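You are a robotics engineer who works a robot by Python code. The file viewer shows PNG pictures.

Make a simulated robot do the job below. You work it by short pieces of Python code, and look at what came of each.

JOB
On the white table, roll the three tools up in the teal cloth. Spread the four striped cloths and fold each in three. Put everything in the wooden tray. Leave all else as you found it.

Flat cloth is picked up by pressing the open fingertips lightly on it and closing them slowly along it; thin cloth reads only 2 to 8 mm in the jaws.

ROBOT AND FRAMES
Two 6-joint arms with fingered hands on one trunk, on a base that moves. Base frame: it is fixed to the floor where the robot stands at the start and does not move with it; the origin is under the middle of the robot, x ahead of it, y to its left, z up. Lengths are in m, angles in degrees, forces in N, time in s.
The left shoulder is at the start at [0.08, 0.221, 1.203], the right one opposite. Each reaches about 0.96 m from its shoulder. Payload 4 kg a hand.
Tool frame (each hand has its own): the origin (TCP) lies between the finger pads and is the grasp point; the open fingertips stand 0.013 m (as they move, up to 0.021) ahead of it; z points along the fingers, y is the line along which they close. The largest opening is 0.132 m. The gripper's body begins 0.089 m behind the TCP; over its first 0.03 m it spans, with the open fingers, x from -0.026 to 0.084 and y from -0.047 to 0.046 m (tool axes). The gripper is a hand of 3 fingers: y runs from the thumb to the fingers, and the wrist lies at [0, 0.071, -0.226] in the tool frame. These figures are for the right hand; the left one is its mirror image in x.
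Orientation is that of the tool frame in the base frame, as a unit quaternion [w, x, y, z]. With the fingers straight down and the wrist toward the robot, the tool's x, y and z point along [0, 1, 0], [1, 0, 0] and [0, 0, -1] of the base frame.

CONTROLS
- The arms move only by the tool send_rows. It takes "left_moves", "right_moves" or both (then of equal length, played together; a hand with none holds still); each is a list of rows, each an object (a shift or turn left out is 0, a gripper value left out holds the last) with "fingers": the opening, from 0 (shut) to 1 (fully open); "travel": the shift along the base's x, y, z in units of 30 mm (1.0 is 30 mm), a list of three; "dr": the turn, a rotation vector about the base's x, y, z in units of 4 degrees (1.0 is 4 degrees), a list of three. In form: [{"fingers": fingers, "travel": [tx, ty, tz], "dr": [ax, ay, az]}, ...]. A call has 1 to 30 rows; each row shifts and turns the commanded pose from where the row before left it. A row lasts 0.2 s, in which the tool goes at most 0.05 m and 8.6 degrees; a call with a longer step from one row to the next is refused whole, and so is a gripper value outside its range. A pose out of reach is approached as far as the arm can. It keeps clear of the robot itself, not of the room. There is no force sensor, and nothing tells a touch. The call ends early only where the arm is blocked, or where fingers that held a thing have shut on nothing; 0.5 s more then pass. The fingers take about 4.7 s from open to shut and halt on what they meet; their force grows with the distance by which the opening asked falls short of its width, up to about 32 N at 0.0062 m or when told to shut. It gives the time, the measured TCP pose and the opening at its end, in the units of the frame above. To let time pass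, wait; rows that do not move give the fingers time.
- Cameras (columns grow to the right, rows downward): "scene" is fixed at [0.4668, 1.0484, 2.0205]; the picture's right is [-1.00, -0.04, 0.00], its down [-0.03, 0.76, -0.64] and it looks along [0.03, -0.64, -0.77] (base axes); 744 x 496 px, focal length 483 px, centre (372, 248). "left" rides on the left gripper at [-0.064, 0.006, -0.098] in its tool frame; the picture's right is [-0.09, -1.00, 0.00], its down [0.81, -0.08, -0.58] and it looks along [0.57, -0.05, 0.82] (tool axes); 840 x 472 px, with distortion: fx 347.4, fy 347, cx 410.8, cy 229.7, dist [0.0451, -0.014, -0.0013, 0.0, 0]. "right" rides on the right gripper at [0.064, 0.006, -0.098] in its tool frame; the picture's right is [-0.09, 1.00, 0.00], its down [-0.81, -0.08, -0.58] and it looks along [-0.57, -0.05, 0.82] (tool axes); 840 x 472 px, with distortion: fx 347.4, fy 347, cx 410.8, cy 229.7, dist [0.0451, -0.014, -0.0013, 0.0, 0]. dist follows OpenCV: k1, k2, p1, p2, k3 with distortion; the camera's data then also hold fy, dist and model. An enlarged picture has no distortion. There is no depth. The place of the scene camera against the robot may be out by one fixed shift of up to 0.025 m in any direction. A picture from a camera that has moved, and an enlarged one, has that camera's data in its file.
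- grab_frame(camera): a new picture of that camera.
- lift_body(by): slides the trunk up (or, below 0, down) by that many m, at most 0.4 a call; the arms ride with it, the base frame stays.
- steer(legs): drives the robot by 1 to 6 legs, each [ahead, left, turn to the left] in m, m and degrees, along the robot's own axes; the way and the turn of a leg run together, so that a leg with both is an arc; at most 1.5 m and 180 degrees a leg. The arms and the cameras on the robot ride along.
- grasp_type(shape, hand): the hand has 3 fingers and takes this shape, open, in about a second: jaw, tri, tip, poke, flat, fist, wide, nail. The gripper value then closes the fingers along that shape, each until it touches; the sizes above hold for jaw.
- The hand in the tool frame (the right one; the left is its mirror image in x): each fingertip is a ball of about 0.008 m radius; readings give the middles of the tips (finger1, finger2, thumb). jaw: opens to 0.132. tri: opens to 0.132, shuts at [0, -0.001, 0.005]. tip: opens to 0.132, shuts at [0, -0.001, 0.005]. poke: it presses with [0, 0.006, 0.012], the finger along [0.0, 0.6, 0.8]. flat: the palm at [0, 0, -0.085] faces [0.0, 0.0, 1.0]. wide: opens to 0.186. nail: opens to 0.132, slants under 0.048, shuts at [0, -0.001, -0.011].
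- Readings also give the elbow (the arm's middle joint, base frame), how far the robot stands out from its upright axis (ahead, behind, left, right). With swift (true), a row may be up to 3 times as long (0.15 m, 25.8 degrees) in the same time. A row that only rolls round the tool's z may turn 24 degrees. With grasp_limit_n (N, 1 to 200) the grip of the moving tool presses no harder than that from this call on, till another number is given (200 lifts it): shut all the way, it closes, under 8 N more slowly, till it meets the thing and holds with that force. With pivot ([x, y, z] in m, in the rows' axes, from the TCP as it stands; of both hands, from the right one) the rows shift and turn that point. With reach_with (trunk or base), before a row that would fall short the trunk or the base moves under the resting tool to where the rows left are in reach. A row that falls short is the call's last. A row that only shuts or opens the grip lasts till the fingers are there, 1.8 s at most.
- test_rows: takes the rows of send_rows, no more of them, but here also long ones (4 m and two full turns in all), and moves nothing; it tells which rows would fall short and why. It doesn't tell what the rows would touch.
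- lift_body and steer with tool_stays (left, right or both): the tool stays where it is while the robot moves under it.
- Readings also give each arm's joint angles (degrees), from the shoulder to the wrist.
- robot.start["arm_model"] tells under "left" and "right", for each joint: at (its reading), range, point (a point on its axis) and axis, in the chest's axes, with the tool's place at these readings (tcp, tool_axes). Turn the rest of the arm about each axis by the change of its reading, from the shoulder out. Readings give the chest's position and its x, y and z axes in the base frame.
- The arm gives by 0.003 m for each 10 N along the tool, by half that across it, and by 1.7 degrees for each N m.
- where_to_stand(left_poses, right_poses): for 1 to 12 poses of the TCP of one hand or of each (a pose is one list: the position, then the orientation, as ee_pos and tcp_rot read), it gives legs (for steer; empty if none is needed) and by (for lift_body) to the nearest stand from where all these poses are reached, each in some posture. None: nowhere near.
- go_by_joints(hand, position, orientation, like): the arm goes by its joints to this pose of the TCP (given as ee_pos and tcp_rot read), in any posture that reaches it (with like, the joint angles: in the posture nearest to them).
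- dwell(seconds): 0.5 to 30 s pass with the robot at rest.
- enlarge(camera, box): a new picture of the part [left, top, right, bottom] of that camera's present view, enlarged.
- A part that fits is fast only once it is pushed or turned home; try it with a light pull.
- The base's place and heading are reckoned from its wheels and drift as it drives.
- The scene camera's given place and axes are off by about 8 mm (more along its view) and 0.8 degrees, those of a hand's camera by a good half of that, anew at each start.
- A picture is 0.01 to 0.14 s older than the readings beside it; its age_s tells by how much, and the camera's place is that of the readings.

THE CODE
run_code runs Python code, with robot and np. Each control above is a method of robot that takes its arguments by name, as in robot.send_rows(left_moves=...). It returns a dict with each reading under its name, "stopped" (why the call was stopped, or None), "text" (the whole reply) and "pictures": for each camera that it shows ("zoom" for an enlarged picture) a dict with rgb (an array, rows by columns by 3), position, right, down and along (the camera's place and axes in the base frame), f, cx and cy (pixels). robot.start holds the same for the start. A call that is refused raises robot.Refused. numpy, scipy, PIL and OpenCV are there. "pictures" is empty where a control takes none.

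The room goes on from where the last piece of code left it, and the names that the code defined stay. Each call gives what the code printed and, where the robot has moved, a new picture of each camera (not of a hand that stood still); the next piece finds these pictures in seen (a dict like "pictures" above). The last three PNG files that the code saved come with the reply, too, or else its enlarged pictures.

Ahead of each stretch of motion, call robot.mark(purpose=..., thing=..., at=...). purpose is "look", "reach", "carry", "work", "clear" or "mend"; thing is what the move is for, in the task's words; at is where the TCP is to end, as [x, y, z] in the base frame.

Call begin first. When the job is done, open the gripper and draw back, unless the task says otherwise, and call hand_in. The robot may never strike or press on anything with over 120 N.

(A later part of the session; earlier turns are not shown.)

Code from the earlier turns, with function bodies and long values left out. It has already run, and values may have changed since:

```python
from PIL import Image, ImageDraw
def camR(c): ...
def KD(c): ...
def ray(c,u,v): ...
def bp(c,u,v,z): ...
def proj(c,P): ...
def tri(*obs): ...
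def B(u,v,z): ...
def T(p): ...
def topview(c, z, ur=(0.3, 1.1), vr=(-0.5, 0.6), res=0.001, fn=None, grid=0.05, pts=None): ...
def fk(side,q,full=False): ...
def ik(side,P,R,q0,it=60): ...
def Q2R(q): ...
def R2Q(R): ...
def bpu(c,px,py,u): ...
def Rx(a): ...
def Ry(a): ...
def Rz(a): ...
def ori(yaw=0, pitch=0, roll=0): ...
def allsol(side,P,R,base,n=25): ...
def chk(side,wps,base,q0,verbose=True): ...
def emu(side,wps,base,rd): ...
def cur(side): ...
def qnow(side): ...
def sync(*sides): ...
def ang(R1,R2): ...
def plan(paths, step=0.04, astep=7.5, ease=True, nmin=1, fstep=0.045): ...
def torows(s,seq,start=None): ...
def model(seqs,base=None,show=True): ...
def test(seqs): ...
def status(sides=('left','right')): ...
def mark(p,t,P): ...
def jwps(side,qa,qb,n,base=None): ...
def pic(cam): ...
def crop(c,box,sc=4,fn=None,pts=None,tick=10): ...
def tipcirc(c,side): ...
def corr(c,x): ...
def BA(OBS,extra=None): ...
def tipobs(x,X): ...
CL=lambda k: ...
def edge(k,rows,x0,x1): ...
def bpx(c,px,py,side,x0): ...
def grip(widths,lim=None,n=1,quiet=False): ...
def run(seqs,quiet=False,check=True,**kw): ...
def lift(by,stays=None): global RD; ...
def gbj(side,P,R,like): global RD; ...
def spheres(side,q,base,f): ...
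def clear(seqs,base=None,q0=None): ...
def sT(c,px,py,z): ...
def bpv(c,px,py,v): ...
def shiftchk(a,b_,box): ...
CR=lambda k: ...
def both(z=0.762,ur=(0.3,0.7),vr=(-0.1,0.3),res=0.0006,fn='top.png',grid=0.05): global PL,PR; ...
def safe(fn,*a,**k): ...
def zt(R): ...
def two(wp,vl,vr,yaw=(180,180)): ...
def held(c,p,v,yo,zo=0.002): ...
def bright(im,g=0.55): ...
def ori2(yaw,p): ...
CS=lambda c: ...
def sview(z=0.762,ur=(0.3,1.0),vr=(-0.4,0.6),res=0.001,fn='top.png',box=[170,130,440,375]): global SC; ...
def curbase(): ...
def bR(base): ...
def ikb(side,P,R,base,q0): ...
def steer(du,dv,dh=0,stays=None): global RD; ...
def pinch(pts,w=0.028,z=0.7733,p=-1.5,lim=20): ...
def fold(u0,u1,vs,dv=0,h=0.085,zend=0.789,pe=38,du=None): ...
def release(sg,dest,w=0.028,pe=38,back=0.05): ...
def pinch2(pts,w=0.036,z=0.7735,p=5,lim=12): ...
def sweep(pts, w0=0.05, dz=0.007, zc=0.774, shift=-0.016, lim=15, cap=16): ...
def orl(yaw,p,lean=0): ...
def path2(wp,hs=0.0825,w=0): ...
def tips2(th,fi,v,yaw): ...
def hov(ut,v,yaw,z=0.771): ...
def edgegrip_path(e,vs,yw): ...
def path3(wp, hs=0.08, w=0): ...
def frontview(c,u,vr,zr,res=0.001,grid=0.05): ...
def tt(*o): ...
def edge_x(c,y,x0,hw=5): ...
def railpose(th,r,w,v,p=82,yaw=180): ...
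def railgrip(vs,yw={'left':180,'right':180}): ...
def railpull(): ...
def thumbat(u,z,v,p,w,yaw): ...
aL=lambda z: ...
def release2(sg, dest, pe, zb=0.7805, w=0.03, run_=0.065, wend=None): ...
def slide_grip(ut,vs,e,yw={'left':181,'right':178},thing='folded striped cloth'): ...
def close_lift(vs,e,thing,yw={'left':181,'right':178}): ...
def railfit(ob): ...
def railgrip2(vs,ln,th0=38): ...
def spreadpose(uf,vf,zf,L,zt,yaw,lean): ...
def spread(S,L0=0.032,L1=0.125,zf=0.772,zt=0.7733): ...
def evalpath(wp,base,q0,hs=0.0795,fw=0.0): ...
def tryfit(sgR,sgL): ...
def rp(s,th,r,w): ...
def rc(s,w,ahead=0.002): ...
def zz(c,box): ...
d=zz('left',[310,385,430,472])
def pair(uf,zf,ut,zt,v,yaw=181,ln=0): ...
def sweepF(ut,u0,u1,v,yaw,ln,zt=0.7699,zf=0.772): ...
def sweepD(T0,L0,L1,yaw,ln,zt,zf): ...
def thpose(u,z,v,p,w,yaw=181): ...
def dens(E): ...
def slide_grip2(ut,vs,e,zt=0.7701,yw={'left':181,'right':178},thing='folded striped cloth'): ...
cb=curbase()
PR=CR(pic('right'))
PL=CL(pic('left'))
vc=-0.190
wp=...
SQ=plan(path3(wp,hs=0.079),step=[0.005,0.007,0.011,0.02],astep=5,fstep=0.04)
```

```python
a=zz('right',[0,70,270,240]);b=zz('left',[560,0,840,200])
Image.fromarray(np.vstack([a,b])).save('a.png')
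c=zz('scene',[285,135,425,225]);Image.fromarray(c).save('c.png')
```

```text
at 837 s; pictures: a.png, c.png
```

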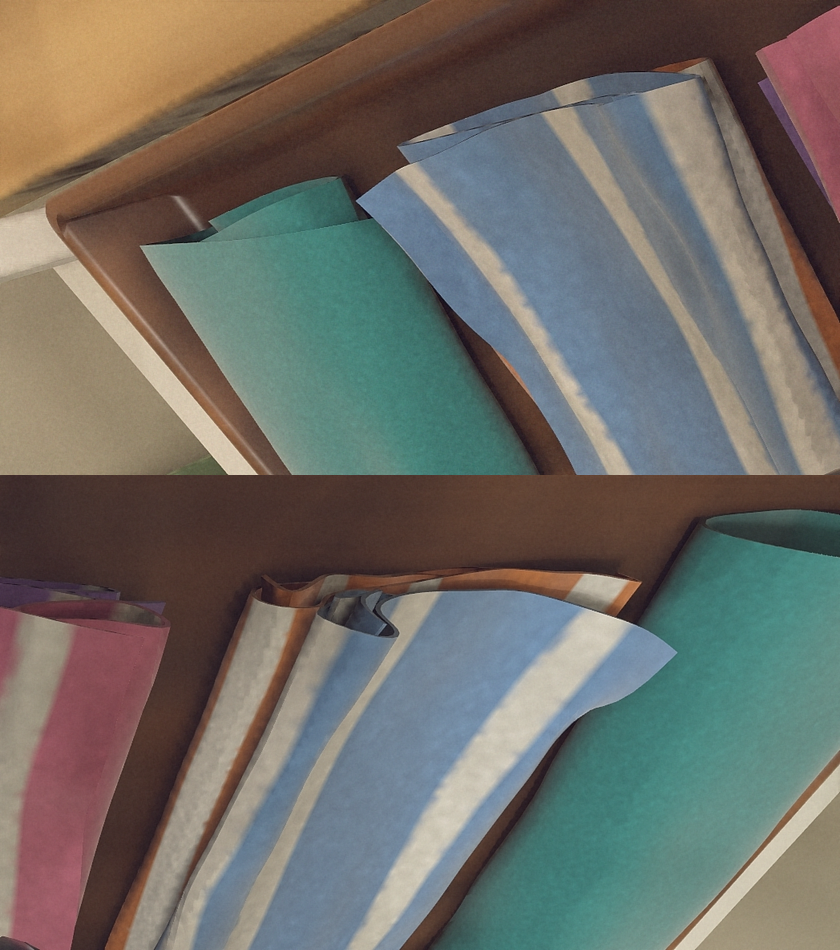

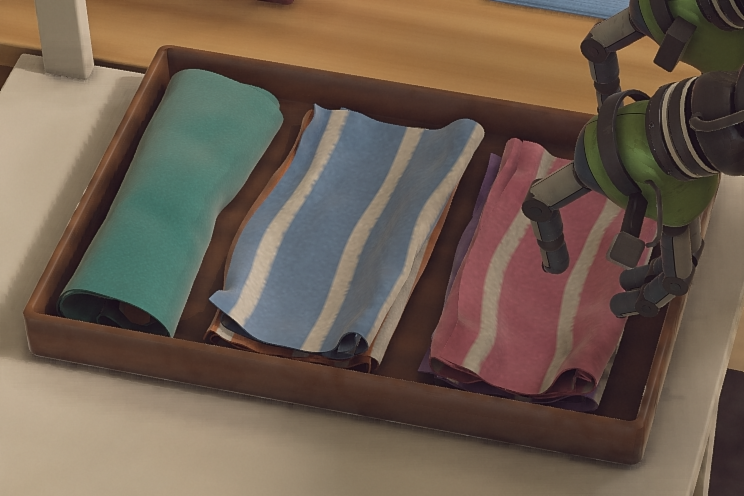

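```python
mark('clear','the wooden tray',(0.53,-0.04,1.01))
P={'left':[((0.49,0.03,0.95),orl(179,28,-4),0.075),((0.53,0.17,1.01),orl(180,40,0),0.132)],
   'right':[((0.49,-0.15,0.945),orl(170,28,-5),0.075),((0.53,-0.04,1.01),orl(175,40,0),0.132)]}
SQ=plan(P,step=[0.022,0.022],astep=5,fstep=0.043);clear(SQ);safe(run,SQ)
c=zz('scene',[130,20,560,400]);Image.fromarray(c).save('c.png')
d=zz('scene',[285,135,425,225]);Image.fromarray(d).save('b.png')
st=robot.start['pictures']['scene']['rgb'];Image.fromarray(st).save('a.png')
```

```text
clear {'arms': (0.021, 'wrist-wrist@0')}
left 19 rows; model err 0.0233 margin 0 (j7) max dq 3 end [  -5   -8    0  144   -5  -56 -172]
right 19 rows; model err 0.0000 margin 8 (j4) max dq 3 end [ -41    3    0  132  -48  -69 -144]
Traceback (most recent call last):
  File "code270", line 4, in <module>
    SQ=plan(P,step=[0.022,0.022],astep=5,fstep=0.043);clear(SQ);safe(run,SQ)
                                                                ~~~~^^^^^^^^
  File "code41", line 4, in safe
    try: fn(*a,**k);return True
         ~~^^^^^^^^
  File "code27", line 6, in run
    assert all(v[0]<0.002 for v in res.values()),('model says out of reach',res)
           ~~~^^^^^^^^^^^^^^^^^^^^^^^^^^^^^^^^^^
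AssertionError: ('model says out of reach', {'left': (np.float64(0.023330024099338834), np.float64(0.0)), 'right': (np.float64(4.123676487679519e-05), np.float64(7.916540852559621))})
at 837 s; pictures: none, as the robot has not moved
```

```python
P={'left':[((0.50,0.015,0.945),orl(183,28,-4),0.075),((0.55,0.13,1.0),orl(188,42,0),0.132)],
   'right':[((0.50,-0.16,0.942),orl(170,28,-5),0.075),((0.55,-0.06,1.0),orl(175,42,0),0.132)]}
SQ=plan(P,step=[0.022,0.022],astep=5,fstep=0.043);clear(SQ);safe(run,SQ)
c=zz('scene',[130,20,560,400]);Image.fromarray(c).save('c.png')
d=zz('scene',[285,135,425,225]);Image.fromarray(d).save('b.png')
st=robot.start['pictures']['scene']['rgb'];Image.fromarray(st).save('a.png')
```

```text
clear {'arms': (0.021, 'wrist-wrist@0')}
left 19 rows; model err 0.0001 margin 8 (j4) max dq 2 end [ -15   -6    0  139  -24  -54 -157]
right 19 rows; model err 0.0000 margin 8 (j4) max dq 2 end [ -37    2    0  130  -47  -62 -144]
t 841.5 chest z 1.2994
left at [0.5493 0.1322 1.0005] d(mm) [-0.7  2.2  0.5] dang 0.3 w 0.1313 q [ -15   -7    0  139  -25  -53 -156] tips [[-0.0115, 0.0737, 0.0049], [0.0118, 0.0741, 0.0046], [0.0005, -0.0752, 0.0037]]
right at [ 0.5483 -0.0574  1.0011] d(mm) [-1.7  2.6  1.1] dang 0.4 w 0.131 q [ -38    1    0  131  -48  -62 -143] tips [[0.0117, 0.0744, 0.0051], [-0.0126, 0.0741, 0.0058], [0.0004, -0.0751, 0.0039]]
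at 841 s; pictures: scene, right, left, c.png, b.png, a.png
```

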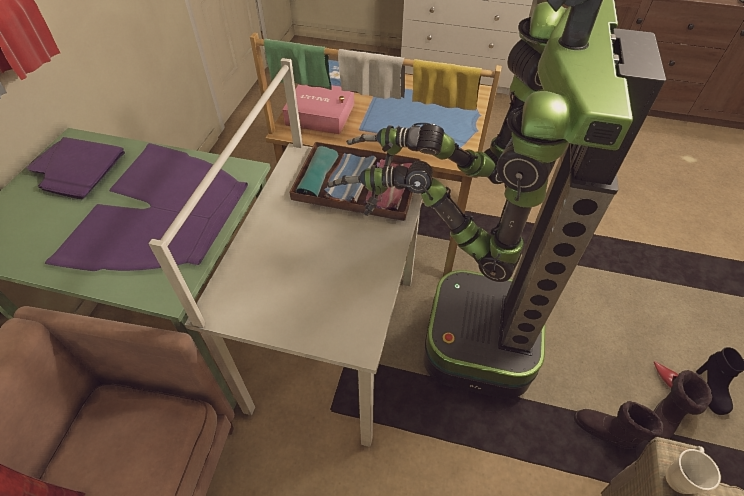

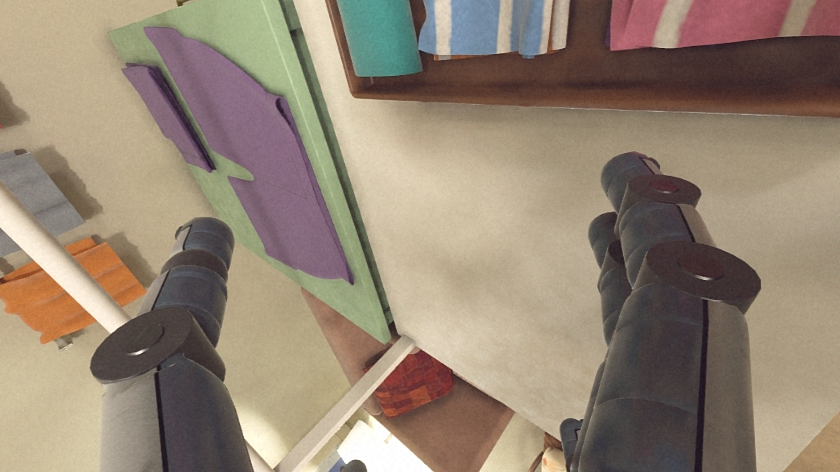

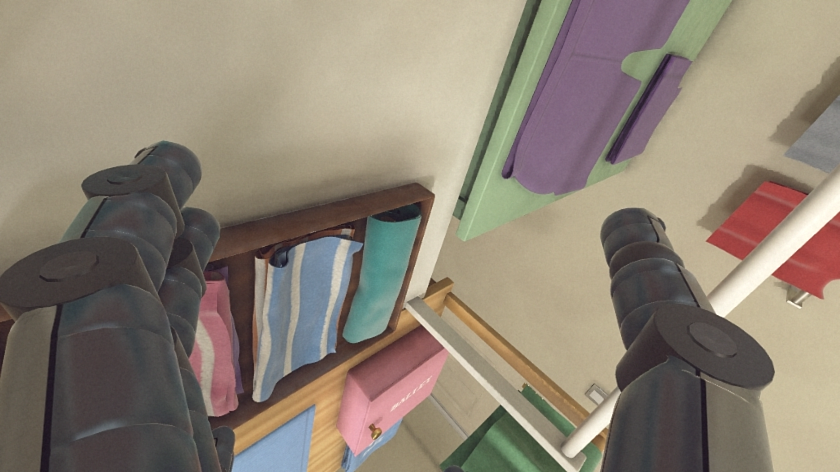

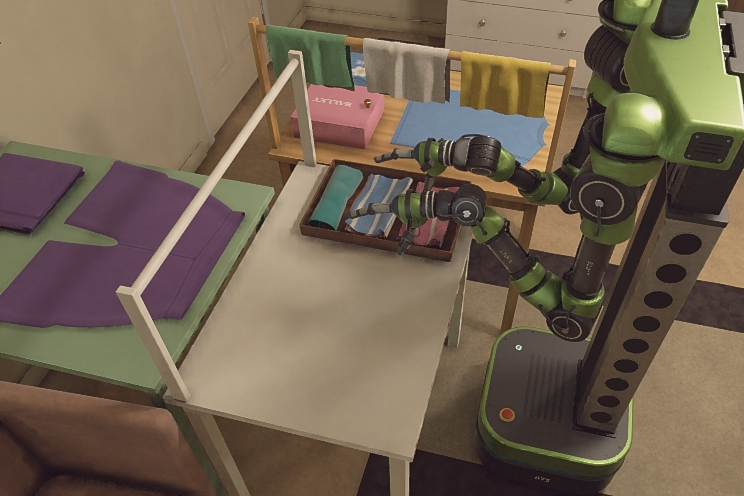

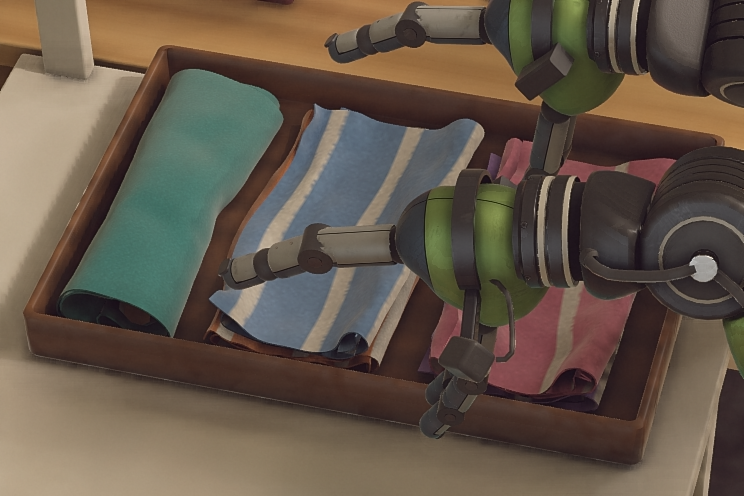

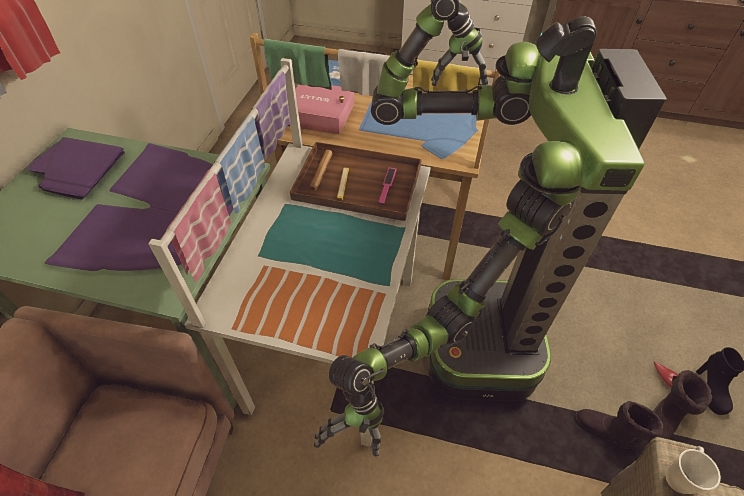

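Request:
hand_in()

```text
Handed in.
```

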